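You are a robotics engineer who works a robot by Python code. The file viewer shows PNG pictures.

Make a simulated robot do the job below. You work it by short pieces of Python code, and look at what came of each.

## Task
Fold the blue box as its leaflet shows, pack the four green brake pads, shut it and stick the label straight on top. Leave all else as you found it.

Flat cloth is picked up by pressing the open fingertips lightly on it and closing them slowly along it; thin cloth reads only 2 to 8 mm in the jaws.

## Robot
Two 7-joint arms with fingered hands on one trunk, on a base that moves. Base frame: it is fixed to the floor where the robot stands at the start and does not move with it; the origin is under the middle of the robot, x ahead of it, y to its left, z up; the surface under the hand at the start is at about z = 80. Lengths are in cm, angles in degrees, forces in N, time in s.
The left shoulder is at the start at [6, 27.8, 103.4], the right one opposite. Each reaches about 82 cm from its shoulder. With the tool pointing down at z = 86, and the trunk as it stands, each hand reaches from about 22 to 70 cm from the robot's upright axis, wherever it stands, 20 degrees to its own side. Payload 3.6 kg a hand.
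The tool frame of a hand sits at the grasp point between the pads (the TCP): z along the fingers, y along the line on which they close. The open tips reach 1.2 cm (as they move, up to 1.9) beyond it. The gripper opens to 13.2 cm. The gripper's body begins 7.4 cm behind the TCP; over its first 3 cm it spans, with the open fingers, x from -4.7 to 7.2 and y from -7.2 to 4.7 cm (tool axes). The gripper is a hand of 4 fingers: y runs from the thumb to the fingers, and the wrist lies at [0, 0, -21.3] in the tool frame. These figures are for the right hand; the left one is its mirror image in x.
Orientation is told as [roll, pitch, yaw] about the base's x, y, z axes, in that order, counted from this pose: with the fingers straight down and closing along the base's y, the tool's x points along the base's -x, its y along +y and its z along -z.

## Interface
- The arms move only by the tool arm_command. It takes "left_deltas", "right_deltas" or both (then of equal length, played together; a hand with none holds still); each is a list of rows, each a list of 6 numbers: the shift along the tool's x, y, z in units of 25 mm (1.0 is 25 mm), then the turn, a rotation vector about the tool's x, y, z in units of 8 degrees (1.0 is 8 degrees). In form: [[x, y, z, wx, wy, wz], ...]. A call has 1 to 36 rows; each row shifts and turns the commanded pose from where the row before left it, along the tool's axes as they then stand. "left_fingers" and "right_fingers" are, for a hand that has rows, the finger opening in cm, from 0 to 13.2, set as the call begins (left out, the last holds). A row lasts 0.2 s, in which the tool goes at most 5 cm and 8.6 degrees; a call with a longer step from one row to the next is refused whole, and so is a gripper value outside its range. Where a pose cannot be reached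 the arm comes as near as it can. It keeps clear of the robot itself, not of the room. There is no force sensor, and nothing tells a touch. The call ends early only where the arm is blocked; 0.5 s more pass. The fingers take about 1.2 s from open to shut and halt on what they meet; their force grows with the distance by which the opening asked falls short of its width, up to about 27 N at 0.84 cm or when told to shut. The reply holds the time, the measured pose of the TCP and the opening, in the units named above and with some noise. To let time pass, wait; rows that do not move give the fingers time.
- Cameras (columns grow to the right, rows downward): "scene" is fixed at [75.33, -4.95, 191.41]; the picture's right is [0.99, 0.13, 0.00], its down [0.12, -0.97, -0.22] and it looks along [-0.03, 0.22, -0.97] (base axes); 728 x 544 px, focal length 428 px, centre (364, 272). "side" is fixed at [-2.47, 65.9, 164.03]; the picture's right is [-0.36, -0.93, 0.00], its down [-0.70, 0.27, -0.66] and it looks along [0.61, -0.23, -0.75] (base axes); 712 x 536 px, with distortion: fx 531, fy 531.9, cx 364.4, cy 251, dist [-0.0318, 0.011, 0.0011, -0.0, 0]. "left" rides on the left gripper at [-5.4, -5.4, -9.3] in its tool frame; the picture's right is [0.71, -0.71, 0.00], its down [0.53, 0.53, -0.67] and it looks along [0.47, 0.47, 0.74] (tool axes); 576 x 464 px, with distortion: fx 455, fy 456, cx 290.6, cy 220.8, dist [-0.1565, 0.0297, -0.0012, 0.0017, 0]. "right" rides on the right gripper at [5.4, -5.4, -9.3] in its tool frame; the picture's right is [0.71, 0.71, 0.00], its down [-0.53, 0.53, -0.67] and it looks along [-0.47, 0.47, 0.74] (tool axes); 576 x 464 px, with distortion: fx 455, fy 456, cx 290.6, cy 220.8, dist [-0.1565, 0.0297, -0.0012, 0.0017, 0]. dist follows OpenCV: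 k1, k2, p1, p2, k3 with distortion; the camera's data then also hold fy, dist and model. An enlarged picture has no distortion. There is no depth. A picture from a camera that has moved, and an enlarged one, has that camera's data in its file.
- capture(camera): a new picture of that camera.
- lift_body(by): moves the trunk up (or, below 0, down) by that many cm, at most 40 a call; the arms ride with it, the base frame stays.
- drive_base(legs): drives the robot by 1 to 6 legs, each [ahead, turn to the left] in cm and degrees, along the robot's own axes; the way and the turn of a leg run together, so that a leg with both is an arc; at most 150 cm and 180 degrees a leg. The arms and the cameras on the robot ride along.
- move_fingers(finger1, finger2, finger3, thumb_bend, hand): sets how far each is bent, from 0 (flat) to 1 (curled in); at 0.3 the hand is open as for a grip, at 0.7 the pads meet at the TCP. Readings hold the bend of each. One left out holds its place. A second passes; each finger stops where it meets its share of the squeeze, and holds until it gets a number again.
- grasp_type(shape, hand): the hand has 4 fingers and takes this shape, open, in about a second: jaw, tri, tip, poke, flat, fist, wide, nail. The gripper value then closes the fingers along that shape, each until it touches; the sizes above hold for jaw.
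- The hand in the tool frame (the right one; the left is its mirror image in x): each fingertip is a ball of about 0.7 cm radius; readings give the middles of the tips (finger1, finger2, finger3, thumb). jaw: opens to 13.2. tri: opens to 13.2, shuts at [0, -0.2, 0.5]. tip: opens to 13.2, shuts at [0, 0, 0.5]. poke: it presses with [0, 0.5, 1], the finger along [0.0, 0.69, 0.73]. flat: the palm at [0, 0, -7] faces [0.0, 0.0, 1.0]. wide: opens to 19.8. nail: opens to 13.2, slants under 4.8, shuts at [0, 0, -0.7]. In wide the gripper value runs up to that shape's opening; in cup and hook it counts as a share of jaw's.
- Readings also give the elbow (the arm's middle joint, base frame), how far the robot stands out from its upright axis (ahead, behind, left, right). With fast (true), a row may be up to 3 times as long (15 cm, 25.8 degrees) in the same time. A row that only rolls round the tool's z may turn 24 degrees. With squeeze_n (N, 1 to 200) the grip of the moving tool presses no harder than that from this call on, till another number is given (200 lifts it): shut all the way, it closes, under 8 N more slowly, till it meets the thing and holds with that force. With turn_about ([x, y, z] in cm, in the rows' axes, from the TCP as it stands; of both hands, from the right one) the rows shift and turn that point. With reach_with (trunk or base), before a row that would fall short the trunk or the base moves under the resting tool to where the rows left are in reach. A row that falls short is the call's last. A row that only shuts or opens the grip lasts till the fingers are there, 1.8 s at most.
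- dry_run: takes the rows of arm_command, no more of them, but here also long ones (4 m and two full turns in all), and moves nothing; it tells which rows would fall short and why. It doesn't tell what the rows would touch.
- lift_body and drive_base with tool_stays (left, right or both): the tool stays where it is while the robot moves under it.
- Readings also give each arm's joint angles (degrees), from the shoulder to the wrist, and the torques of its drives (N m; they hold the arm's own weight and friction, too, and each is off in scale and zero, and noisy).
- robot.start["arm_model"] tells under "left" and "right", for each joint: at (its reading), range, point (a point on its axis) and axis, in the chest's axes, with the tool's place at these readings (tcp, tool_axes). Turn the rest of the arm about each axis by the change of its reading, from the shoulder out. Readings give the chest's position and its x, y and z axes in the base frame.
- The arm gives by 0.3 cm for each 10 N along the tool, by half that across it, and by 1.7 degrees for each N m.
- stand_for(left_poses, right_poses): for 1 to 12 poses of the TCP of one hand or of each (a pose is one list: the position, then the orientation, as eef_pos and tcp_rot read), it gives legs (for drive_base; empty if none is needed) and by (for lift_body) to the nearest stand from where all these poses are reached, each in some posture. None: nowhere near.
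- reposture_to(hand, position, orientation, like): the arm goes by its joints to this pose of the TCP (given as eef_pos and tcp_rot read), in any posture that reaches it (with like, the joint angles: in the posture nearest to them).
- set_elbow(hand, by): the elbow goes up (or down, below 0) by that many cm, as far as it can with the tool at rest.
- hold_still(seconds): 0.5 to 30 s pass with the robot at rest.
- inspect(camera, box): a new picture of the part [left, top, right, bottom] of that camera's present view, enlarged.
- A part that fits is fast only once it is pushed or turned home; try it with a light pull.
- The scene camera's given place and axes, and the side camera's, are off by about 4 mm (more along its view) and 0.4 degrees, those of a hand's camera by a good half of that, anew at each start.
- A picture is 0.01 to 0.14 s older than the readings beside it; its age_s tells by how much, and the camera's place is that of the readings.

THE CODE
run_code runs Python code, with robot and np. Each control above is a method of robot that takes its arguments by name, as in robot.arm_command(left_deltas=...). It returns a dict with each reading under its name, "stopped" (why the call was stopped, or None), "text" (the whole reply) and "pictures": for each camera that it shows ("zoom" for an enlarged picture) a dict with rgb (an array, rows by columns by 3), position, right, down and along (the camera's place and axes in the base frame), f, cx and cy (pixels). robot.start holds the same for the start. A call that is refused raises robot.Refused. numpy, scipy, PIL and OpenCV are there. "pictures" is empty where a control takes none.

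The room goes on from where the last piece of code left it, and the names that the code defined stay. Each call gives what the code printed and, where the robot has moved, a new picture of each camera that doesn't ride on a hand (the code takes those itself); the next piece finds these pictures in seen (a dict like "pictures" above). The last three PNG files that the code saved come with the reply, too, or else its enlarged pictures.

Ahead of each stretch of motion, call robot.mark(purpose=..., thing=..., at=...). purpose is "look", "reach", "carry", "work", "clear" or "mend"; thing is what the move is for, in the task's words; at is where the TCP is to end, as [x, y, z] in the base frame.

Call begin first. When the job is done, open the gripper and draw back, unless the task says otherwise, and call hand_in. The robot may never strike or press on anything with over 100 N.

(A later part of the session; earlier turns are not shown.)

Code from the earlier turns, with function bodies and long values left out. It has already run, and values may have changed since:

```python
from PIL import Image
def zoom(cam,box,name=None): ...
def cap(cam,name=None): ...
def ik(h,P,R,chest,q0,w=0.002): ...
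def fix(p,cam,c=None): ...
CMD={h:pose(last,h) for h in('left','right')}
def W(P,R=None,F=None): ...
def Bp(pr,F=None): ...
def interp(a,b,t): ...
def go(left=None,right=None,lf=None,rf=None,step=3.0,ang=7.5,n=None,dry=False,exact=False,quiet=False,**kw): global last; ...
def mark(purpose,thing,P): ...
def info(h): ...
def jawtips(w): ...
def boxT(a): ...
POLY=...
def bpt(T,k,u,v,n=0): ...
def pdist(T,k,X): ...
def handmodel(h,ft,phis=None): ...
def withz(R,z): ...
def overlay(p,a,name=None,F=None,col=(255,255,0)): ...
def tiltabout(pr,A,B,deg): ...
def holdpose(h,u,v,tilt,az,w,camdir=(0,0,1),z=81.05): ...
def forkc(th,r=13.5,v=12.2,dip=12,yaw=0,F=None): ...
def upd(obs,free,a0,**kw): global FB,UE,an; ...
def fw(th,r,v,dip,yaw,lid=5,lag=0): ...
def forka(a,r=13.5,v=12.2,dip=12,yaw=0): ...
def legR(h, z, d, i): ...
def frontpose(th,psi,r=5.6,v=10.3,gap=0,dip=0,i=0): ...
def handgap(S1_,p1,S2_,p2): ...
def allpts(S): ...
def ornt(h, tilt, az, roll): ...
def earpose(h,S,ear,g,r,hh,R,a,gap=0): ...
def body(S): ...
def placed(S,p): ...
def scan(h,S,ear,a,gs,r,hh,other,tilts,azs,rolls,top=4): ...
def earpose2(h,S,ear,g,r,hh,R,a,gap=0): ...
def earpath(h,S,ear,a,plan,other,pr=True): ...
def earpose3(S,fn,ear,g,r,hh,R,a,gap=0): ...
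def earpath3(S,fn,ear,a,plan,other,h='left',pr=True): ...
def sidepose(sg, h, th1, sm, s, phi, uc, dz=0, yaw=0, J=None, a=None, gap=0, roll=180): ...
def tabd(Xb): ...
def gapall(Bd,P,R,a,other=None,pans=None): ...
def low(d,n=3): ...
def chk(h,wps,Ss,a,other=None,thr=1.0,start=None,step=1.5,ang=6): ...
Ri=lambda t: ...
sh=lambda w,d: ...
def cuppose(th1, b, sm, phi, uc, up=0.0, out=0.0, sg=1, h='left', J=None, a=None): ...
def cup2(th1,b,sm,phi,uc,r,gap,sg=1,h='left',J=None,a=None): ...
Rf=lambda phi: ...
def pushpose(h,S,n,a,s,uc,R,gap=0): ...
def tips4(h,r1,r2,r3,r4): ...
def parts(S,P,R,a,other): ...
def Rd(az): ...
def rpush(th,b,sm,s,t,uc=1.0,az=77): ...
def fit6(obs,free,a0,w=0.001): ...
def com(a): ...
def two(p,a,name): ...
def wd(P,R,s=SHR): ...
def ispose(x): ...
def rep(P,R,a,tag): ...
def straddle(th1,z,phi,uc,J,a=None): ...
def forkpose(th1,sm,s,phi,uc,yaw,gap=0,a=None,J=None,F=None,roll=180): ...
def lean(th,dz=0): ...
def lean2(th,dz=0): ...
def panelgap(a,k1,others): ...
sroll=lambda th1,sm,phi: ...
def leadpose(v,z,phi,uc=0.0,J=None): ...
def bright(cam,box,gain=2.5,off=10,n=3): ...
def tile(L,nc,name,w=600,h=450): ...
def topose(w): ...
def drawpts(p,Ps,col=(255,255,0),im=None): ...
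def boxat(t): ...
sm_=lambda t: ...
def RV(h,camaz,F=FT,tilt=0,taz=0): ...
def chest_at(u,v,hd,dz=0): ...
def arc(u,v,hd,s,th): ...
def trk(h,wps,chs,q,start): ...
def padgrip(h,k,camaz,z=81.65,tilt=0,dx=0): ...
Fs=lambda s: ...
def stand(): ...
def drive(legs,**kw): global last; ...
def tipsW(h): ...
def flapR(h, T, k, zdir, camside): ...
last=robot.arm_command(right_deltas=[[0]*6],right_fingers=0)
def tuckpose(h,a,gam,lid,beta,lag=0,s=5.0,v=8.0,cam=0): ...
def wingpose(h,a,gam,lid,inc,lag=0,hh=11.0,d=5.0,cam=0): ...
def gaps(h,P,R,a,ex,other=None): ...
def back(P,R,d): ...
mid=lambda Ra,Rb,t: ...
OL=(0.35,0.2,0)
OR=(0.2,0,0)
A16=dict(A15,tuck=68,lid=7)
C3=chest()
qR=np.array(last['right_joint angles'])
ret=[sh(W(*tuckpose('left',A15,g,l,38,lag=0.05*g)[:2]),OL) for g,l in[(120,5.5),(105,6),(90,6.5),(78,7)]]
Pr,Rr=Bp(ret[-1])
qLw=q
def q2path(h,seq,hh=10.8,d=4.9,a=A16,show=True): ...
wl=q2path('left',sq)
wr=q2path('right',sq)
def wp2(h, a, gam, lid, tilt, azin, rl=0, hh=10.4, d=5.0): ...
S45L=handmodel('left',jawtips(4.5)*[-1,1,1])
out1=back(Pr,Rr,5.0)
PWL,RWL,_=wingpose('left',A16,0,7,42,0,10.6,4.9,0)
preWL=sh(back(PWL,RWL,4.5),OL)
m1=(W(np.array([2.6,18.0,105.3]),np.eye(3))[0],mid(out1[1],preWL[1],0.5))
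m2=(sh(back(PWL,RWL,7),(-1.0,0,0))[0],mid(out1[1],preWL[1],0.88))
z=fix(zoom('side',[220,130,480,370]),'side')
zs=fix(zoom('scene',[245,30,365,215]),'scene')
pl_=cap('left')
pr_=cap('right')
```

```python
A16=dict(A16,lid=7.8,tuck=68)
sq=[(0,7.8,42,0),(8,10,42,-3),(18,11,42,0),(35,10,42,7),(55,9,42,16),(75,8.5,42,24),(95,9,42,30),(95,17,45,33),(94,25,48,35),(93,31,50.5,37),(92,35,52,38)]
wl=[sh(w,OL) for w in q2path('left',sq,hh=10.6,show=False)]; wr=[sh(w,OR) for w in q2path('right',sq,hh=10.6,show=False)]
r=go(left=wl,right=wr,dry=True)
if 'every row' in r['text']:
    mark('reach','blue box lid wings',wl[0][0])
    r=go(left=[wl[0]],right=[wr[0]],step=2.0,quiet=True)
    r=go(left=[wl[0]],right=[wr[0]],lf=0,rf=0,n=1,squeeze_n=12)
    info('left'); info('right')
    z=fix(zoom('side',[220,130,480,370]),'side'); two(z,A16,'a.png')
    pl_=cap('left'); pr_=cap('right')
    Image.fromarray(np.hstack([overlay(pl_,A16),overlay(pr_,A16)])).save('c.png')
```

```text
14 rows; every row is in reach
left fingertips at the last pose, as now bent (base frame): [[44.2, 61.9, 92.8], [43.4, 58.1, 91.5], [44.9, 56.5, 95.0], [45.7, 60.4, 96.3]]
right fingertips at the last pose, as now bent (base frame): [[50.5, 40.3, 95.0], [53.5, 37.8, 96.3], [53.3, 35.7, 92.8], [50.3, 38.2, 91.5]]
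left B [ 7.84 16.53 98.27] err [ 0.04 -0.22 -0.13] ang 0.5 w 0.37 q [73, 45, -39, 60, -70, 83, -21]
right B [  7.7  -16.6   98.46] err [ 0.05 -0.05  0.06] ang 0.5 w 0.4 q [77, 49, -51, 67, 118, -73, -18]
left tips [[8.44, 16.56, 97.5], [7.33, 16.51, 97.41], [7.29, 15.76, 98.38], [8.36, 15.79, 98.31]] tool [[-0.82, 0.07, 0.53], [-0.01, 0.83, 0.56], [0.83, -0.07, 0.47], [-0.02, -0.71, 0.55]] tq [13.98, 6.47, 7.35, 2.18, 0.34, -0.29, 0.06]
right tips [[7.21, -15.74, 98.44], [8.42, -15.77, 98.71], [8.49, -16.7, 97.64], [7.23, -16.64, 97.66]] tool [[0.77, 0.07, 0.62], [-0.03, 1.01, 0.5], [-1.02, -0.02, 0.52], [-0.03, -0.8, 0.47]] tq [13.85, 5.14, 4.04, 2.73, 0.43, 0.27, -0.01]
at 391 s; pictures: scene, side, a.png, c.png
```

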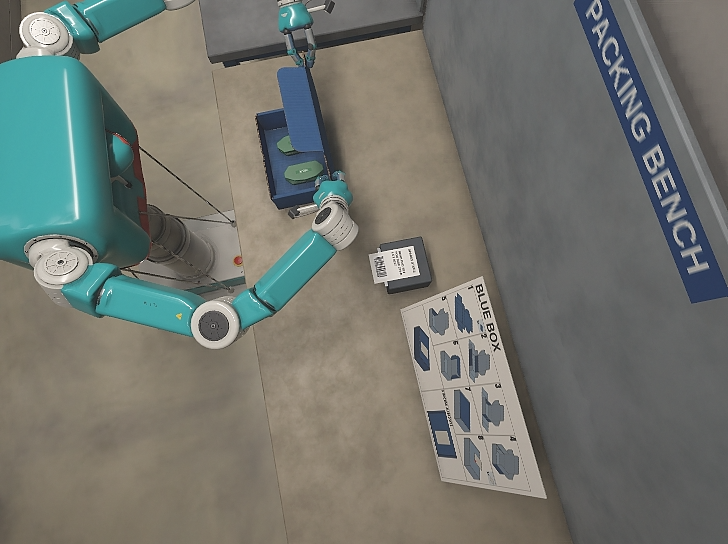

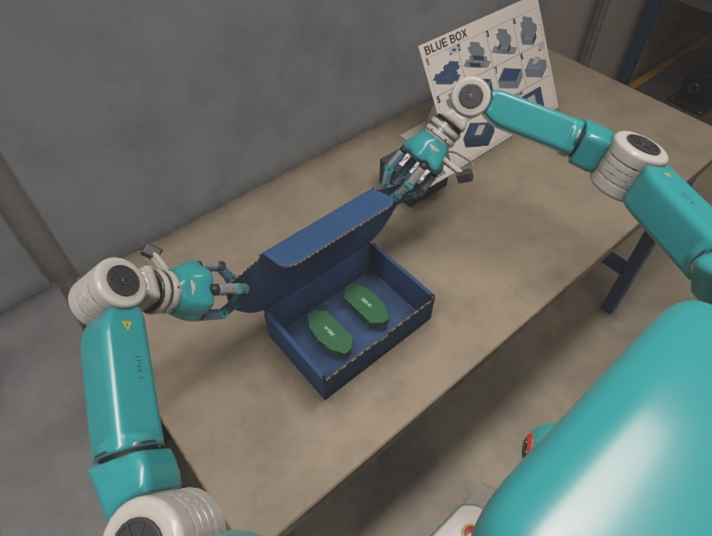

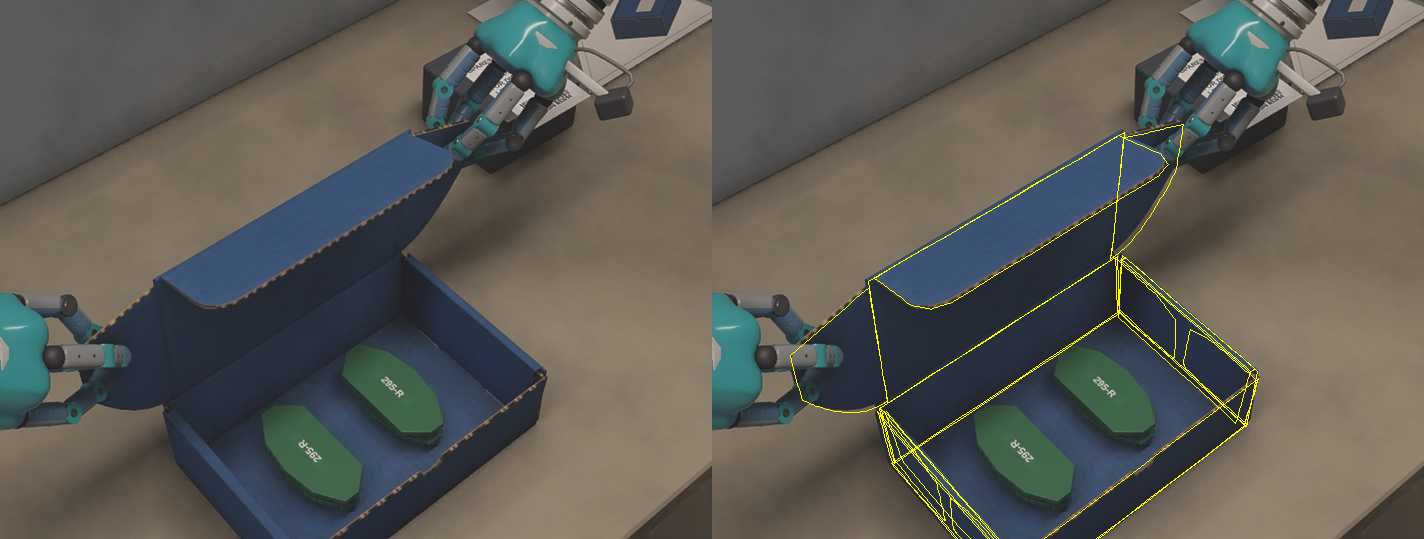

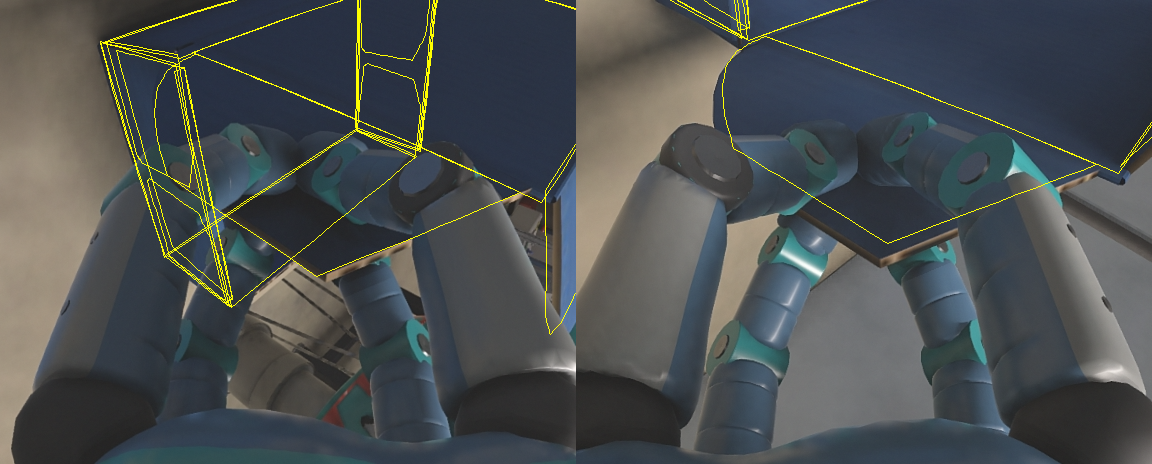

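```python
def dense(h,seq,k=2,hh=10.6,d=4.9,off=None):
    S=np.array(seq,float); t=np.linspace(0,len(S)-1,(len(S)-1)*k+1)[1:]
    S2=np.stack([np.interp(t,np.arange(len(S)),S[:,j]) for j in range(4)],1)
    return [sh(w,off if off is not None else (OL if h=='left' else OR)) for w in q2path(h,[tuple(s) for s in S2],hh=hh,d=d,show=False)]
def look(a,box=[220,130,480,370]):
    global z,zs,pl_,pr_
    z=fix(zoom('side',box),'side'); two(z,a,'a.png')
    zs=fix(zoom('scene',[225,60,365,215]),'scene'); two(zs,a,'b.png')
    pl_=cap('left'); pr_=cap('right')
    Image.fromarray(np.hstack([overlay(pl_,a),overlay(pr_,a)])).save('c.png')
mark('work','blue box lid wings',wl[6][0])
r=go(left=dense('left',sq[:5]),right=dense('right',sq[:5]),exact=True)
info('left'); info('right')
look(dict(A16,lid=9,wingL=55,wingR=55))
```

```text
left B [ 3.35 14.82 97.81] err [-0.09  0.21 -0.1 ] ang 0.7 w 0.23 q [61, 61, -42, 108, -104, 54, 49]
right B [  3.38 -14.93  97.75] err [ 0.09 -0.51 -0.16] ang 1.3 w 0.27 q [76, 65, -62, 111, 72, -43, 64]
left tips [[3.83, 15.19, 97.04], [3.1, 14.41, 97.01], [3.38, 13.92, 97.91], [4.22, 14.58, 97.9]] tool [[-0.82, 0.07, 0.53], [0.02, 0.73, 0.59], [0.78, -0.01, 0.47], [-0.02, -0.71, 0.55]] tq [13.1, 2.75, 9.26, 3.63, 0.58, -1.58, -0.09]
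right tips [[3.46, -13.99, 97.82], [4.28, -14.84, 98.04], [3.8, -15.34, 97.03], [3.14, -14.52, 97.01]] tool [[0.78, 0.01, 0.53], [-0.04, 0.87, 0.36], [-0.81, -0.08, 0.44], [0.04, -0.68, 0.55]] tq [12.68, -0.04, 6.48, 5.45, 0.64, 2.26, -0.1]
at 393 s; pictures: scene, side, a.png, b.png, c.png
```

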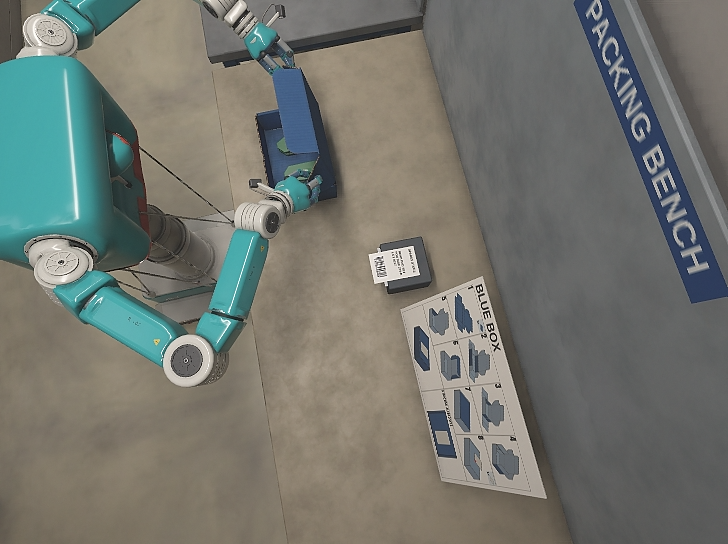

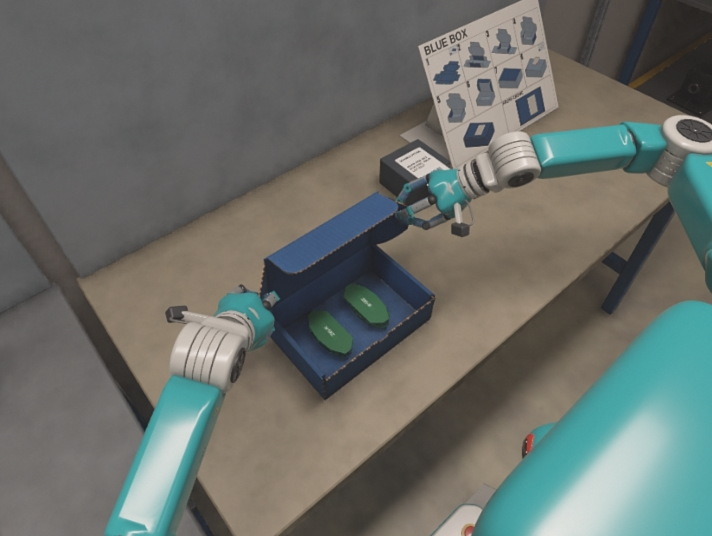

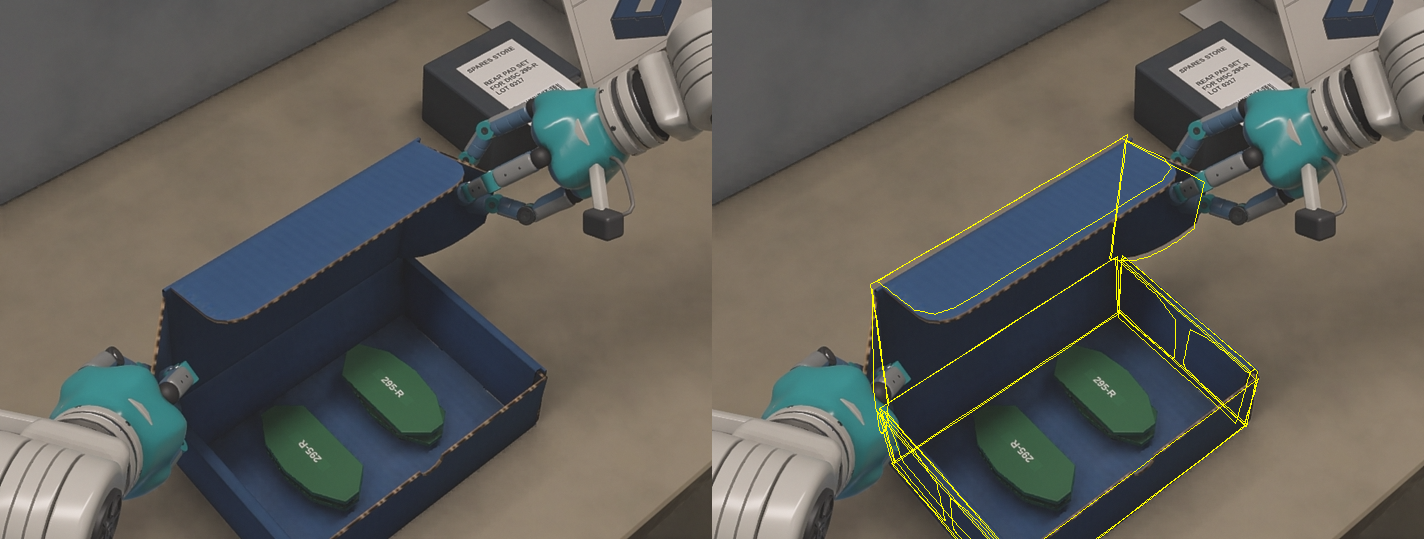

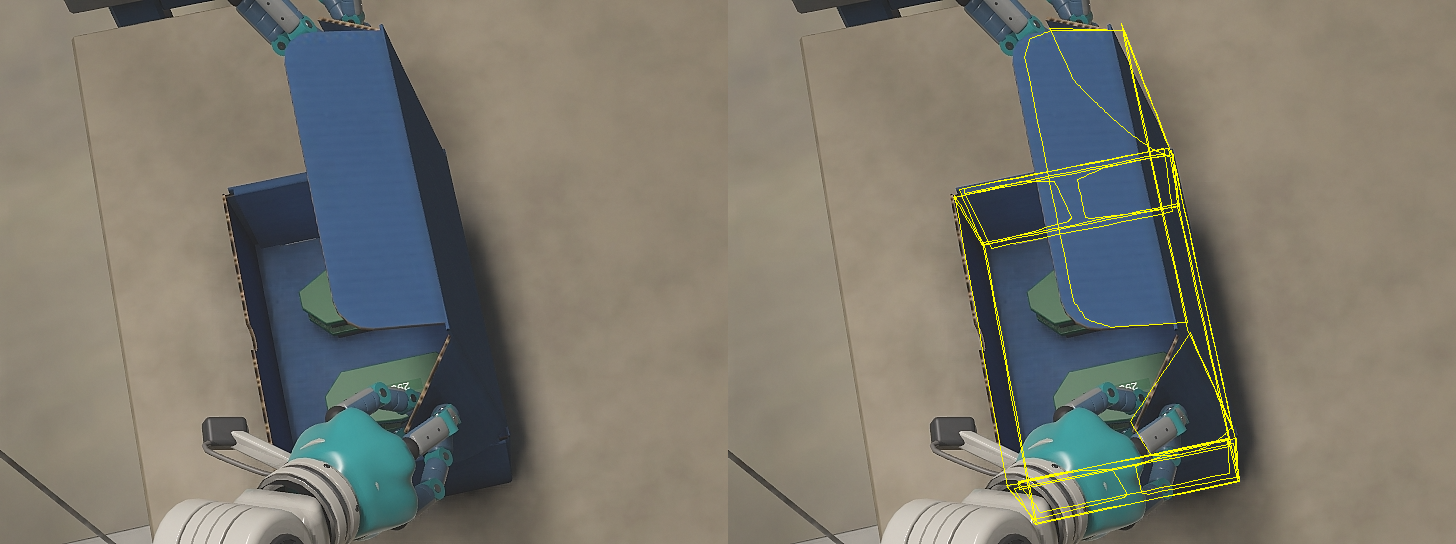

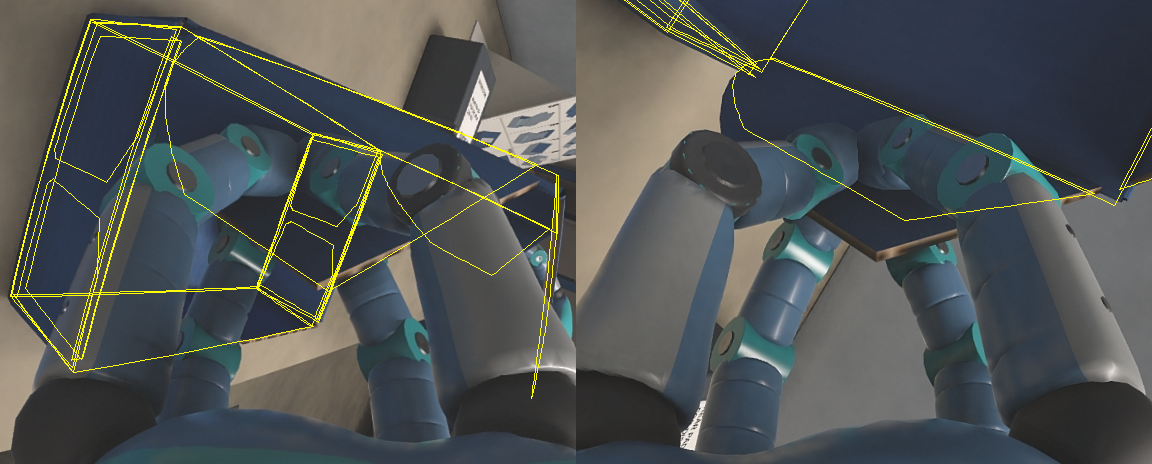

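```python
WO=3.0
S3={'left':handmodel('left',jawtips(WO)*[-1,1,1]),'right':handmodel('right',jawtips(WO))}
CF={'left':3,'right':1}; FN=['f1','f2','f3','th']
def wpush(h,a,gam,lid,R,hh=11.3,d=3.9,rad=0.62):
    sg=1 if h=='left' else -1; n_='L' if sg>0 else 'R'; a=dict(a,lid=lid); a['wing'+n_]=gam; T=boxT(a)
    C=bpt(T,'wing'+n_,15.62+hh,sg*(11.43+d),-(0.12+rad)); t=(jawtips(WO)*([-1,1,1] if sg>0 else [1,1,1]))[CF[h]]
    return C-R@t,a
def mirR(R):
    # left cam=0 orientation -> right cam=2 orientation
    M=np.diag([1,-1,1.]); return M@R@np.diag([-1,1,1.])@np.diag([-1,-1,1.])
def wgaps(h,P,R,a):
    k='wing'+h[0].upper(); T=boxT(a); o={}
    for f in FN:
        B=S3[h][f]; X=B[:,:3]@R.T+P; o[f]=round(float((pdist(T,k,X)-B[:,3]).min()),2)
    return o,low(gapall(allpts(S3[h]),P,R,a,None,[x for x in POLY if x!=k]),3)
print(np.abs(mirR(wingpose('left',A16,60,9,42,10,cam=0)[1])-wingpose('right',A16,60,9,42,10,cam=2)[1]).max())
q0=np.array([56,52,-47,128,-153,70,91.])
for lid in(50,):
  for tilt in(54,60,66):
    for az in(28,36,44):
      for rl in(-30,-15,0):
        _,R,a,off=wp2('left',A16,92,lid,tilt,az,rl); P,a=wpush('left',A16,92,lid,R); w=W(P,R); q,e,_=ik('left',w[0],w[1],C3,q0)
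        print(lid,tilt,az,rl,'off %.0f'%off,np.round(q),'%.1f'%e,*wgaps('left',P,R,a))
```

```text
1.1102230246251565e-16
50 54 28 -30 off 22 [  42.   37.  -31.  130. -149.   83.  132.] 0.0 {'f1': -0.32, 'f2': 2.3, 'f3': 0.22, 'th': -0.11} [(-0.91, 'tuck'), (-0.52, 'lid'), (2.37, 'brL')]
50 54 28 -15 off 22 [  44.   42.  -36.  131. -148.   80.  122.] 0.0 {'f1': -0.43, 'f2': 1.88, 'f3': 0.92, 'th': -0.11} [(-0.85, 'tuck'), (0.47, 'lid'), (1.82, 'brL')]
50 54 28 0 off 22 [  47.   47.  -40.  132. -147.   76.  112.] 0.0 {'f1': 0.05, 'f2': 1.32, 'f3': 1.19, 'th': -0.11} [(-0.7, 'tuck'), (1.5, 'brL'), (1.51, 'inL')]
50 54 36 -30 off 28 [  41.   41.  -29.  129. -139.   76.  130.] 0.0 {'f1': -0.43, 'f2': 2.1, 'f3': -0.17, 'th': -0.11} [(-0.92, 'tuck'), (-0.71, 'lid'), (2.54, 'brL')]
50 54 36 -15 off 28 [  43.   46.  -33.  129. -139.   72.  119.] 0.0 {'f1': -0.44, 'f2': 1.74, 'f3': 0.59, 'th': -0.11} [(-0.83, 'tuck'), (0.31, 'lid'), (1.96, 'brL')]
50 54 36 0 off 28 [  45.   50.  -38.  130. -139.   68.  108.] 0.0 {'f1': 0.05, 'f2': 1.18, 'f3': 0.95, 'th': -0.11} [(-0.86, 'tuck'), (1.45, 'lid'), (1.59, 'brL')]
50 54 44 -30 off 34 [  41.   44.  -27.  126. -129.   70.  127.] 0.0 {'f1': -0.57, 'f2': 1.92, 'f3': -0.6, 'th': -0.11} [(-0.86, 'tuck'), (-0.82, 'lid'), (2.78, 'brL')]
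50 54 44 -15 off 34 [  43.   49.  -31.  127. -129.   66.  115.] 0.0 {'f1': -0.47, 'f2': 1.61, 'f3': 0.24, 'th': -0.11} [(-0.74, 'tuck'), (0.03, 'lid'), (2.15, 'brL')]
50 54 44 0 off 34 [  45.   53.  -36.  127. -129.   61.  104.] 0.0 {'f1': 0.05, 'f2': 1.07, 'f3': 0.68, 'th': -0.11} [(-0.79, 'tuck'), (1.19, 'lid'), (1.72, 'brL')]
50 60 28 -30 off 24 [  37.   37.  -31.  132. -155.   77.  129.] 0.0 {'f1': -0.3, 'f2': 2.23, 'f3': 0.25, 'th': -0.11} [(-0.75, 'tuck'), (0.14, 'lid'), (1.85, 'brL')]
50 60 28 -15 off 24 [  40.   42.  -36.  133. -155.   74.  119.] 0.0 {'f1': -0.43, 'f2': 1.81, 'f3': 0.86, 'th': -0.11} [(-0.92, 'tuck'), (1.11, 'lid'), (1.48, 'brL')]
50 60 28 0 off 24 [  42.   47.  -40.  133. -155.   70.  110.] 0.0 {'f1': 0.03, 'f2': 1.32, 'f3': 1.14, 'th': -0.11} [(-0.73, 'tuck'), (1.26, 'brL'), (1.27, 'inL')]
50 60 36 -30 off 31 [  36.   41.  -28.  131. -144.   69.  126.] 0.0 {'f1': -0.39, 'f2': 2.01, 'f3': -0.1, 'th': -0.11} [(-0.85, 'tuck'), (-0.02, 'lid'), (2.06, 'brL')]
50 60 36 -15 off 31 [  38.   46.  -33.  131. -145.   65.  116.] 0.0 {'f1': -0.41, 'f2': 1.64, 'f3': 0.56, 'th': -0.11} [(-0.73, 'tuck'), (0.99, 'lid'), (1.61, 'brL')]
50 60 36 0 off 31 [  41.   51.  -38.  132. -145.   61.  106.] 0.0 {'f1': 0.04, 'f2': 1.14, 'f3': 0.87, 'th': -0.11} [(-0.85, 'tuck'), (1.33, 'brL'), (1.33, 'sideL')]
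50 60 44 -30 off 37 [  36.   45.  -26.  128. -133.   63.  123.] 0.0 {'f1': -0.5, 'f2': 1.82, 'f3': -0.48, 'th': -0.11} [(-0.7, 'tuck'), (-0.26, 'lid'), (2.33, 'brL')]
50 60 44 -15 off 37 [  38.   50.  -31.  128. -133.   58.  112.] 0.0 {'f1': -0.41, 'f2': 1.5, 'f3': 0.24, 'th': -0.11} [(-0.7, 'tuck'), (0.73, 'lid'), (1.79, 'brL')]
50 60 44 0 off 37 [  41.   54.  -36.  129. -134.   53.  101.] 0.0 {'f1': 0.05, 'f2': 0.99, 'f3': 0.61, 'th': -0.11} [(-0.77, 'tuck'), (1.44, 'brL'), (1.44, 'sideL')]
50 66 28 -30 off 26 [  32.   36.  -31.  133. -161.   70.  125.] 0.0 {'f1': -0.28, 'f2': 2.17, 'f3': 0.29, 'th': -0.11} [(-0.65, 'tuck'), (0.77, 'lid'), (1.17, 'sideL')]
50 66 28 -15 off 26 [  35.   42.  -36.  134. -162.   67.  117.] 0.0 {'f1': -0.45, 'f2': 1.75, 'f3': 0.83, 'th': -0.11} [(-0.93, 'tuck'), (1.03, 'brL'), (1.03, 'sideL')]
50 66 28 0 off 26 [  38.   47.  -40.  134. -163.   64.  108.] 0.0 {'f1': -0.0, 'f2': 1.32, 'f3': 1.07, 'th': -0.11} [(-0.85, 'tuck'), (1.0, 'brL'), (1.0, 'sideL')]
50 66 36 -30 off 33 [  32.   40.  -28.  132. -149.   62.  122.] 0.0 {'f1': -0.34, 'f2': 1.93, 'f3': -0.01, 'th': -0.11} [(-0.65, 'tuck'), (0.64, 'lid'), (1.41, 'brL')]
50 66 36 -15 off 33 [  34.   46.  -33.  132. -151.   58.  113.] 0.0 {'f1': -0.41, 'f2': 1.53, 'f3': 0.54, 'th': -0.11} [(-0.72, 'tuck'), (1.17, 'brL'), (1.17, 'sideL')]
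50 66 36 0 off 33 [  36.   51.  -38.  132. -153.   54.  104.] 0.0 {'f1': 0.01, 'f2': 1.15, 'f3': 0.8, 'th': -0.11} [(-0.75, 'tuck'), (1.06, 'brL'), (1.06, 'sideL')]
50 66 44 -30 off 40 [  32.   45.  -26.  129. -136.   55.  118.] 0.0 {'f1': -0.41, 'f2': 1.73, 'f3': -0.34, 'th': -0.11} [(-0.4, 'tuck'), (0.4, 'lid'), (1.71, 'brL')]
50 66 44 -15 off 40 [  34.   50.  -31.  129. -138.   50.  108.] 0.0 {'f1': -0.38, 'f2': 1.38, 'f3': 0.25, 'th': -0.11} [(-0.71, 'tuck'), (1.34, 'brL'), (1.34, 'sideL')]
50 66 44 0 off 40 [  37.   55.  -37.  129. -140.   45.   99.] 0.0 {'f1': 0.03, 'f2': 0.94, 'f3': 0.54, 'th': -0.11} [(-0.86, 'tuck'), (1.14, 'brL'), (1.14, 'sideL')]
at 393 s; pictures: none, as the robot has not moved
```

```python
from scipy.optimize import minimize
def setw(w):
    global WO
    WO=w; S3['left']=handmodel('left',jawtips(w)*[-1,1,1]); S3['right']=handmodel('right',jawtips(w))
def ev(x,lid,hh,d,gam=92):
    _,R,a,off=wp2('left',A16,gam,lid,*x); P,a=wpush('left',A16,gam,lid,R,hh,d); o,g=wgaps('left',P,R,a)
    return P,R,a,off,o,g
for w in(2.2,3.0):
  setw(w)
  for lid in(42,50):
    for hh,d in((11.0,4.4),(10.2,4.6),(10.2,4.0)):
        best=None
        for tilt in(58,64,70,76):
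          for az in(26,34,42):
            for rl in(10,20,30,40):
                P,R,a,off,o,g=ev((tilt,az,rl),lid,hh,d)
                s=min(g[0][0],o['f2']+0.6,o['f3']+0.6,o['f1']+0.6)
                if best is None or s>best[0]:
                    ww=W(P,R); q,e,_=ik('left',ww[0],ww[1],C3,q0)
                    if q[4]>-160 and e<0.05: best=(s,tilt,az,rl,round(off),np.round(q),o,g)
        print(w,lid,hh,d,best)
```

```text
2.2 42 11.0 4.4 (0.79, 58, 26, 40, 22, array([  54.,   57.,  -52.,  132., -152.,   66.,   82.]), {'f1': 1.39, 'f2': 0.61, 'f3': 0.19, 'th': -0.11}, [(0.84, 'tuck'), (1.88, 'brL'), (1.88, 'inL')])
2.2 42 10.2 4.6 (0.83, 64, 34, 30, 31, array([  46.,   58.,  -48.,  130., -154.,   51.,   86.]), {'f1': 0.97, 'f2': 0.69, 'f3': 0.23, 'th': -0.11}, [(1.12, 'brL'), (1.13, 'sideL'), (1.14, 'inL')])
2.2 42 10.2 4.0 (0.79, 58, 26, 40, 22, array([  54.,   56.,  -52.,  131., -152.,   65.,   82.]), {'f1': 1.39, 'f2': 0.24, 'f3': 0.19, 'th': -0.11}, [(0.87, 'tuck'), (1.52, 'brL'), (1.52, 'inL')])
2.2 50 11.0 4.4 (0.24, 64, 42, 40, 37, array([  48.,   65.,  -53.,  129., -149.,   38.,   77.]), {'f1': 1.18, 'f2': 0.7, 'f3': -0.17, 'th': -0.11}, [(0.24, 'brL'), (0.24, 'sideL'), (0.33, 'inL')])
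2.2 50 10.2 4.6 (0.24, 64, 42, 20, 37, array([  42.,   60.,  -46.,  128., -145.,   42.,   88.]), {'f1': 0.63, 'f2': 0.67, 'f3': 0.09, 'th': -0.11}, [(0.24, 'tuck'), (0.36, 'brL'), (0.36, 'sideL')])
2.2 50 10.2 4.0 (0.41, 64, 42, 30, 37, array([  46.,   62.,  -49.,  127., -146.,   39.,   82.]), {'f1': 0.89, 'f2': 0.16, 'f3': -0.03, 'th': -0.11}, [(0.41, 'brL'), (0.41, 'inL'), (0.42, 'sideL')])
3.0 42 11.0 4.4 (1.13, 58, 26, 40, 22, array([  54.,   57.,  -52.,  133., -153.,   66.,   83.]), {'f1': 1.72, 'f2': 1.35, 'f3': 0.6, 'th': -0.11}, [(1.13, 'tuck'), (1.33, 'brL'), (1.33, 'inL')])
3.0 42 10.2 4.6 (0.9199999999999999, 64, 42, 30, 38, array([  46.,   62.,  -49.,  128., -145.,   40.,   82.]), {'f1': 1.16, 'f2': 1.52, 'f3': 0.32, 'th': -0.11}, [(0.94, 'brL'), (0.94, 'inL'), (0.96, 'sideL')])
3.0 42 10.2 4.0 (1.03, 58, 34, 40, 29, array([  52.,   60.,  -51.,  129., -145.,   55.,   78.]), {'f1': 1.63, 'f2': 1.01, 'f3': 0.43, 'th': -0.11}, [(1.08, 'tuck'), (1.1, 'brL'), (1.1, 'inL')])
3.0 50 11.0 4.4 (0.02, 70, 42, 20, 40, array([  38.,   60.,  -45.,  129., -155.,   36.,   89.]), {'f1': 0.8, 'f2': 1.31, 'f3': 0.49, 'th': -0.11}, [(0.02, 'tuck'), (0.3, 'front'), (0.33, 'brL')])
3.0 50 10.2 4.6 (-0.01, 58, 42, 30, 35, array([  47.,   61.,  -48.,  128., -139.,   47.,   82.]), {'f1': 1.31, 'f2': 1.51, 'f3': 0.46, 'th': -0.11}, [(-0.01, 'tuck'), (0.12, 'brL'), (0.12, 'inL')])
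3.0 50 10.2 4.0 (-0.07, 58, 42, 40, 35, array([  51.,   63.,  -52.,  127., -138.,   44.,   74.]), {'f1': 1.52, 'f2': 1.07, 'f3': 0.21, 'th': -0.11}, [(-0.07, 'brL'), (-0.07, 'inL'), (0.04, 'sideL')])
at 393 s; pictures: none, as the robot has not moved
```

```python
setw(2.8)
R1=wingpose('left',A16,56,9.5,42,0,cam=0)[1]; R2=wingpose('left',A16,96,13,43,35,cam=0)[1]; R3=wp2('left',A16,96,42,59,31,38)[1]
ST=[(66,11,R1,3),(75,11,mid(R1,R2,0.3),3.5),(85,11.5,mid(R1,R2,0.62),4),(96,13,R2,4),(96,19,mid(R2,R3,0.2),4),(96,25,mid(R2,R3,0.41),4),(96,31,mid(R2,R3,0.62),4),(96,37,mid(R2,R3,0.83),4),(96,42,R3,4)]
def stpath(h,ST,show=True,hh=10.9,d=4.4):
    o=[]
    for g,l,R,ex in ST:
        R=R if h=='left' else mirR(R); P,a=wpush(h,A16,g,l,R,hh,d)
        if show: print(h,g,l,P.round(2),R[:,2].round(2),*wgaps(h,P,R,a))
        P,_=wpush(h,A16,g+ex,l,R,hh,d); o.append(sh(W(P,R),(0.35,0.0,-0.1) if h=='left' else (0.3,0,-0.1)))
    return o
sq1=[(55,9,42,16),(63,9.3,42,15),(71,9.5,42,15)]
c1={h:dense(h,sq1) for h in('left','right')}; c2={h:stpath(h,ST) for h in('left','right')}
for h in c1:
    print(Bp(c1[h][-1])[0]); trk(h,[c1[h][-1],c2[h][0],c2[h][3],c2[h][-1]],C3,np.array(last[h+'_joint angles']),CMD[h])
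r=go(left=c1['left']+c2['left'],right=c1['right']+c2['right'],dry=True)
```

```text
left 66 11 [ 1.32 13.43 96.89] [ 0.69 -0.42 -0.59] {'f1': 0.21, 'f2': 1.04, 'f3': 1.31, 'th': -0.11} [(2.77, 'tuck'), (3.61, 'lid'), (6.8, 'brL')]
left 75 11 [ 1.01 12.77 96.82] [ 0.71 -0.4  -0.58] {'f1': 0.48, 'f2': 0.79, 'f3': 1.22, 'th': -0.11} [(2.92, 'tuck'), (3.61, 'lid'), (6.69, 'brL')]
left 85 11.5 [ 0.69 11.99 96.7 ] [ 0.73 -0.38 -0.57] {'f1': 0.76, 'f2': 0.59, 'f3': 1.06, 'th': -0.11} [(2.97, 'tuck'), (3.61, 'lid'), (6.6, 'brL')]
left 96 13 [ 0.34 11.08 96.49] [ 0.75 -0.35 -0.55] {'f1': 1.04, 'f2': 0.51, 'f3': 0.79, 'th': -0.11} [(2.88, 'tuck'), (3.61, 'lid'), (6.54, 'brL')]
left 96 19 [-0.66 11.16 95.72] [ 0.75 -0.37 -0.55] {'f1': 1.14, 'f2': 0.67, 'f3': 0.72, 'th': -0.11} [(2.42, 'tuck'), (3.57, 'lid'), (5.72, 'brL')]
left 96 25 [-1.58 11.25 94.86] [ 0.75 -0.39 -0.54] {'f1': 1.24, 'f2': 0.82, 'f3': 0.65, 'th': -0.11} [(1.96, 'tuck'), (3.52, 'lid'), (4.8, 'brL')]
left 96 31 [-2.4  11.33 93.91] [ 0.74 -0.41 -0.53] {'f1': 1.34, 'f2': 0.97, 'f3': 0.57, 'th': -0.11} [(1.5, 'tuck'), (3.4, 'lid'), (3.79, 'brL')]
left 96 37 [-3.12 11.42 92.87] [ 0.74 -0.43 -0.52] {'f1': 1.43, 'f2': 1.09, 'f3': 0.49, 'th': -0.11} [(1.03, 'tuck'), (2.69, 'brL'), (2.69, 'inL')]
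left 96 42 [-3.63 11.49 91.96] [ 0.73 -0.44 -0.52] {'f1': 1.49, 'f2': 1.18, 'f3': 0.42, 'th': -0.11} [(0.63, 'tuck'), (1.7, 'brL'), (1.7, 'inL')]
right 66 11 [  1.32 -13.43  96.89] [ 0.69  0.42 -0.59] {'f1': 1.31, 'f2': -0.11, 'f3': 0.21, 'th': 1.04} [(2.77, 'tuck'), (3.61, 'lid'), (6.78, 'brR')]
right 75 11 [  1.01 -12.77  96.82] [ 0.71  0.4  -0.58] {'f1': 1.22, 'f2': -0.11, 'f3': 0.48, 'th': 0.79} [(2.92, 'tuck'), (3.61, 'lid'), (6.67, 'brR')]
right 85 11.5 [  0.69 -11.99  96.7 ] [ 0.73  0.38 -0.57] {'f1': 1.06, 'f2': -0.11, 'f3': 0.76, 'th': 0.59} [(2.97, 'tuck'), (3.61, 'lid'), (6.59, 'brR')]
right 96 13 [  0.34 -11.08  96.49] [ 0.75  0.35 -0.55] {'f1': 0.79, 'f2': -0.11, 'f3': 1.04, 'th': 0.51} [(2.88, 'tuck'), (3.61, 'lid'), (6.54, 'brR')]
right 96 19 [ -0.66 -11.16  95.72] [ 0.75  0.37 -0.55] {'f1': 0.72, 'f2': -0.11, 'f3': 1.14, 'th': 0.67} [(2.42, 'tuck'), (3.57, 'lid'), (5.72, 'brR')]
right 96 25 [ -1.58 -11.25  94.86] [ 0.75  0.39 -0.54] {'f1': 0.65, 'f2': -0.11, 'f3': 1.24, 'th': 0.82} [(1.96, 'tuck'), (3.52, 'lid'), (4.8, 'brR')]
right 96 31 [ -2.4  -11.33  93.91] [ 0.74  0.41 -0.53] {'f1': 0.57, 'f2': -0.11, 'f3': 1.34, 'th': 0.97} [(1.5, 'tuck'), (3.4, 'lid'), (3.79, 'brR')]
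right 96 37 [ -3.12 -11.42  92.87] [ 0.74  0.43 -0.52] {'f1': 0.49, 'f2': -0.11, 'f3': 1.43, 'th': 1.09} [(1.03, 'tuck'), (2.68, 'brR'), (2.68, 'inR')]
right 96 42 [ -3.63 -11.49  91.96] [ 0.73  0.44 -0.52] {'f1': 0.42, 'f2': -0.11, 'f3': 1.49, 'th': 1.18} [(0.63, 'tuck'), (1.69, 'brR'), (1.69, 'inR')]
[ 2.7  13.35 97.78]
left [ 1.   7.1 97.8] q [  60.   56.  -42.  117. -128.   64.   79.] err 0.0 sh [-50.  19. 108.] elbow [-27.  40. 102.] wrist [-14.  16. 110.] d 36.3
left [-0.2  6.9 96.8] q [  59.   56.  -42.  120. -130.   64.   81.] err 0.0 sh [-50.  19. 108.] elbow [-28.  40. 101.] wrist [-15.  16. 109.] d 35.2
left [-1.   4.5 96.4] q [  59.   50.  -44.  123. -142.   71.   91.] err 0.0 sh [-50.  19. 108.] elbow [-26.  38. 100.] wrist [-17.  12. 108.] d 33.7
left [-5.   4.9 91.9] q [  50.   55.  -48.  131. -150.   61.   84.] err 0.0 sh [-50.  20. 108.] elbow [-30.  41.  98.] wrist [-21.  14. 103.] d 30.4
[  2.55 -13.15  97.78]
right [  0.9 -19.4  97.8] q [ 74.  58. -60. 118.  49. -59.  95.] err 0.0 sh [-49. -36. 109.] elbow [-24. -55. 108.] wrist [-14. -28. 110.] d 35.8
right [ -0.2 -19.5  96.8] q [ 73.  59. -60. 121.  46. -59.  97.] err 0.0 sh [-49. -36. 109.] elbow [-24. -56. 107.] wrist [-15. -28. 109.] d 34.8
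right [ -1.  -17.1  96.4] q [ 73.  52. -61. 123.  36. -69. 106.] err 0.0 sh [-49. -36. 109.] elbow [-22. -53. 105.] wrist [-17. -25. 108.] d 33.8
right [ -5.  -17.5  91.9] q [ 66.  56. -66. 131.  24. -62. 101.] err 0.0 sh [-49. -36. 109.] elbow [-25. -56. 103.] wrist [-21. -27. 103.] d 30.3
6 rows; every row is in reach
left fingertips at the last pose, as now bent (base frame): [[42.7, 58.8, 91.3], [42.4, 57.8, 91.0], [42.8, 57.4, 92.0], [43.1, 58.4, 92.1]]
right fingertips at the last pose, as now bent (base frame): [[49.6, 38.1, 91.9], [50.5, 37.5, 92.3], [50.4, 37.0, 91.3], [49.5, 37.6, 91.1]]
at 393 s; pictures: scene, side
```

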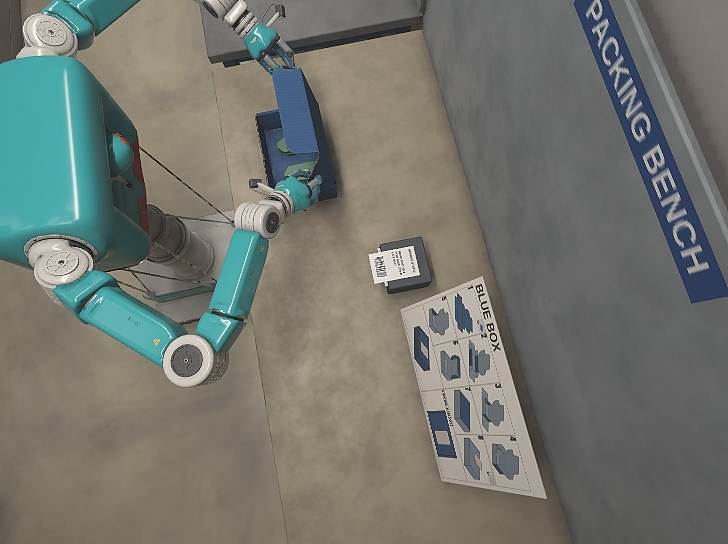

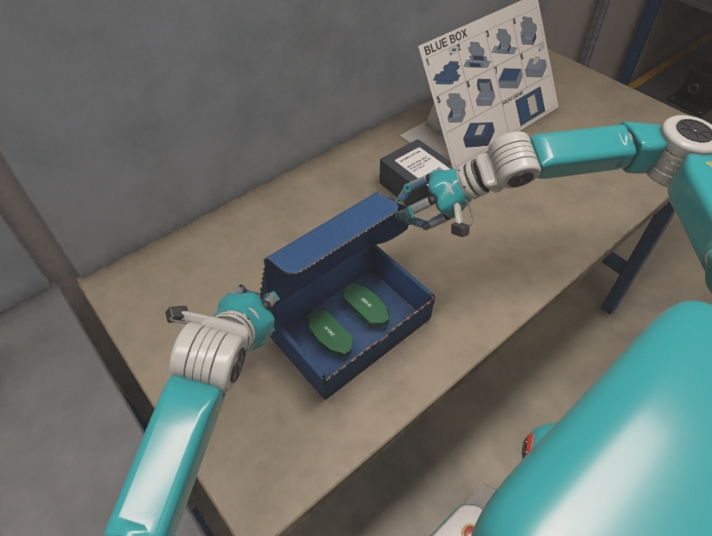

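```python
mark('work','blue box lid wings',c2['left'][3][0])
r=go(left=c1['left'],right=c1['right'],exact=True,quiet=True)
def dn(ws,k=2):
    o=[]
    for A,B in zip(ws[:-1],ws[1:]): o+=[interp(A,B,(i+1)/k) for i in range(k)]
    return o
r=go(left=c2['left'][:1]+dn(c2['left'][:4]),right=c2['right'][:1]+dn(c2['right'][:4]),exact=True,lf=2.8,rf=2.8,squeeze_n=200)
info('left'); info('right')
look(dict(A16,lid=13,wingL=96,wingR=96))
```

```text
left B [ 0.72 10.87 96.55] err [0.04 0.1  0.16] ang 0.3 w 2.86 q [60, 52, -46, 124, -142, 70, 93]
right B [  0.54 -10.8   96.49] err [-0.09 -0.03  0.1 ] ang 0.7 w 2.95 q [74, 53, -62, 124, 35, -69, 108]
left tips [[1.15, 12.39, 95.23], [-0.19, 9.83, 94.79], [1.03, 8.93, 97.4], [2.69, 11.52, 97.76]] tool [[-1.99, -0.01, 0.51], [-0.02, 2.14, 0.66], [2.09, 0.0, 0.46], [0.05, -2.32, 0.58]] tq [10.29, 3.81, 6.75, 2.24, 0.0, -0.6, -0.02]
right tips [[0.81, -8.89, 97.27], [2.75, -11.6, 97.78], [0.89, -12.5, 95.15], [-0.48, -9.82, 94.87]] tool [[2.03, -0.07, 0.45], [-0.02, 2.59, 0.69], [-2.16, 0.03, 0.4], [-0.01, -2.1, 0.46]] tq [11.33, 2.38, 4.32, 2.93, -0.2, 0.81, -0.07]
at 396 s; pictures: scene, side, a.png, b.png, c.png
```

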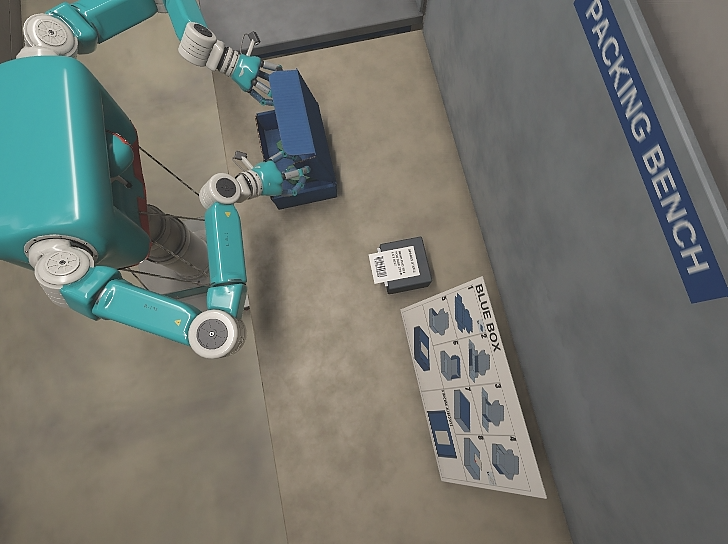

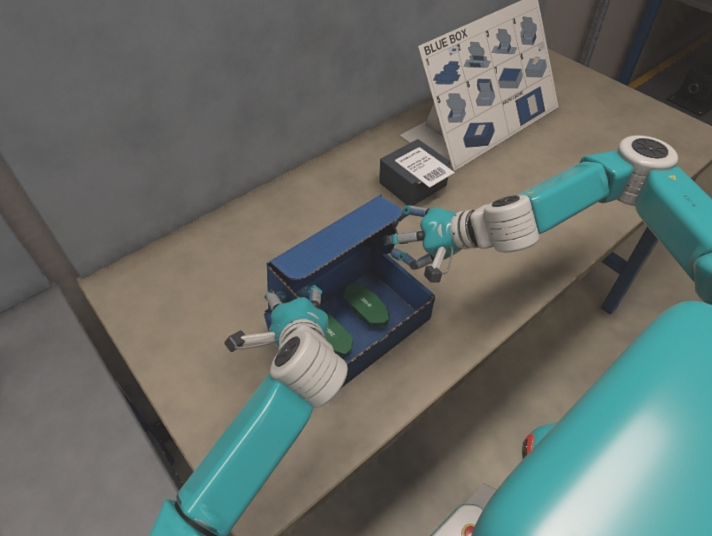

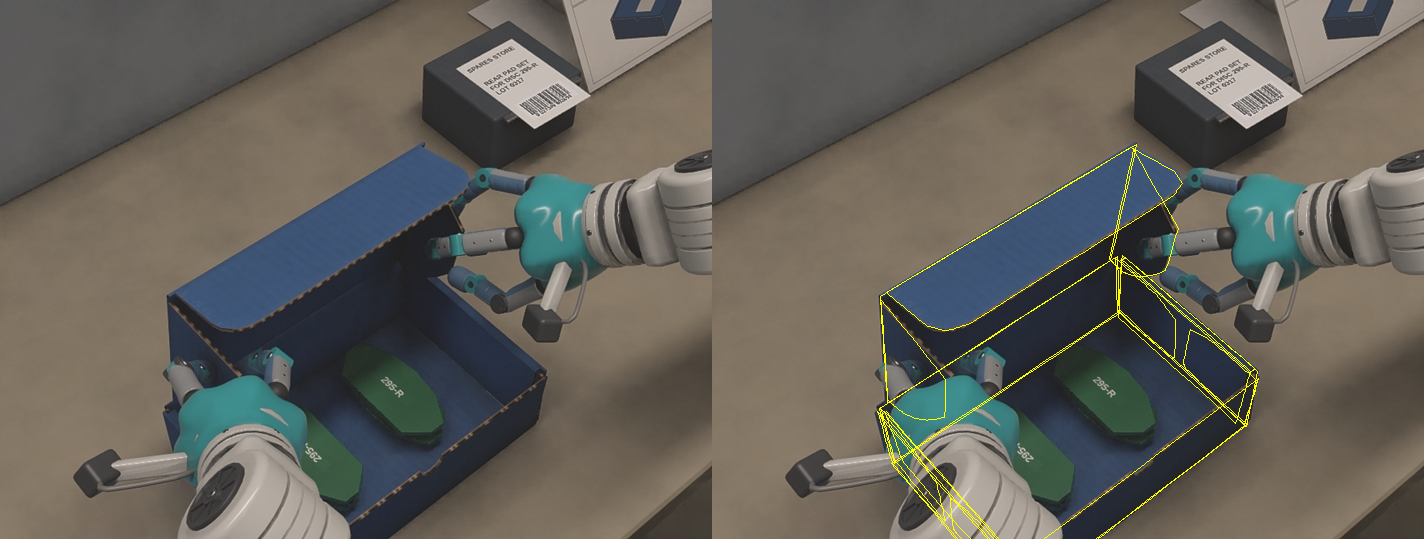

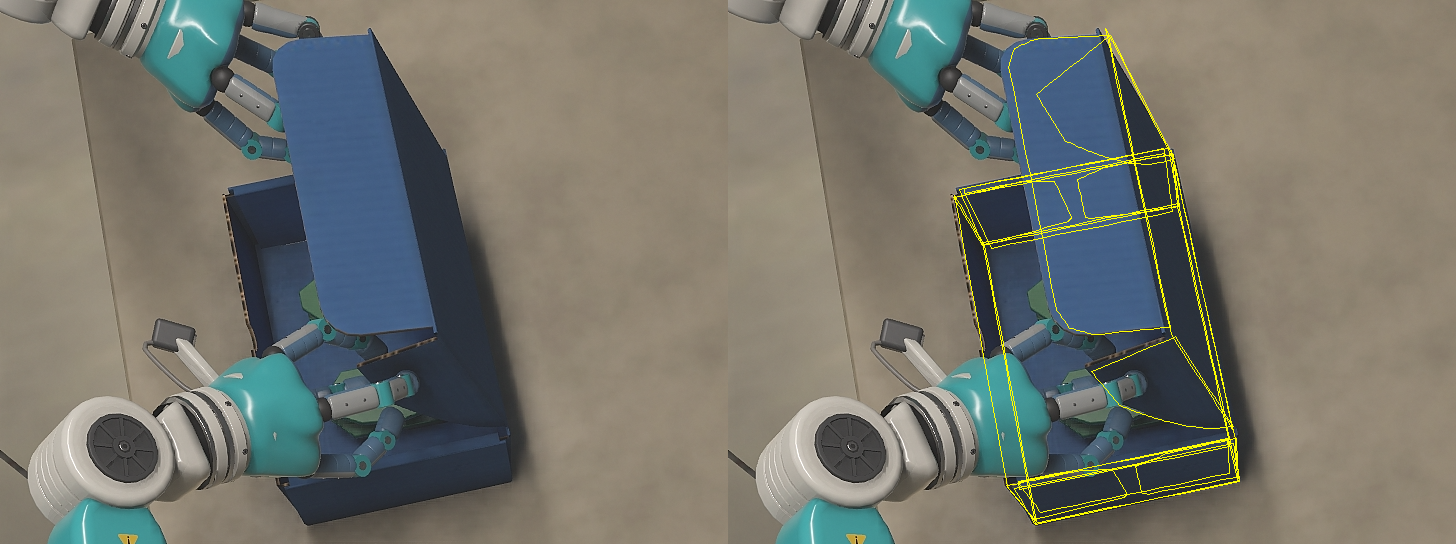

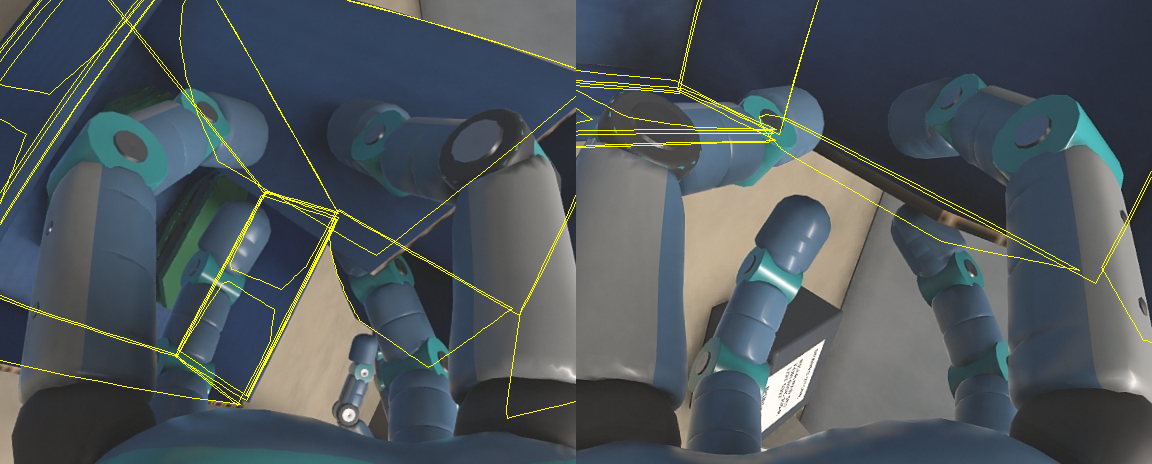

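```python
mark('work','blue box lid',c2['left'][-1][0])
r=go(left=dn(c2['left'][3:]),right=dn(c2['right'][3:]),exact=True)
info('left'); info('right')
look(dict(A16,lid=42,wingL=96,wingR=96),[230,170,470,400])
```

```text
left B [-3.24 11.09 91.87] err [ 0.05 -0.09  0.02] ang 0.5 w 2.83 q [52, 57, -51, 131, -150, 60, 86]
right B [ -3.53 -11.18  91.88] err [-0.19 -0.    0.03] ang 0.4 w 2.82 q [66, 57, -68, 132, 23, -62, 103]
left tips [[-2.42, 12.6, 90.74], [-4.14, 10.37, 89.95], [-3.37, 9.07, 92.55], [-1.62, 11.27, 93.11]] tool [[-1.99, -0.01, 0.51], [-0.02, 2.14, 0.66], [2.09, 0.0, 0.46], [0.03, -2.0, 0.46]] tq [9.8, 6.18, 7.76, 2.07, -0.14, -0.15, 0.04]
right tips [[-3.68, -9.2, 92.5], [-1.83, -11.36, 93.24], [-2.75, -12.89, 90.74], [-4.54, -10.53, 90.09]] tool [[2.03, -0.07, 0.45], [0.08, 2.13, 0.48], [-2.16, 0.03, 0.4], [-0.01, -2.1, 0.46]] tq [10.37, 4.33, 4.28, 2.79, -0.29, 0.18, -0.08]
at 399 s; pictures: scene, side, a.png, b.png, c.png
```

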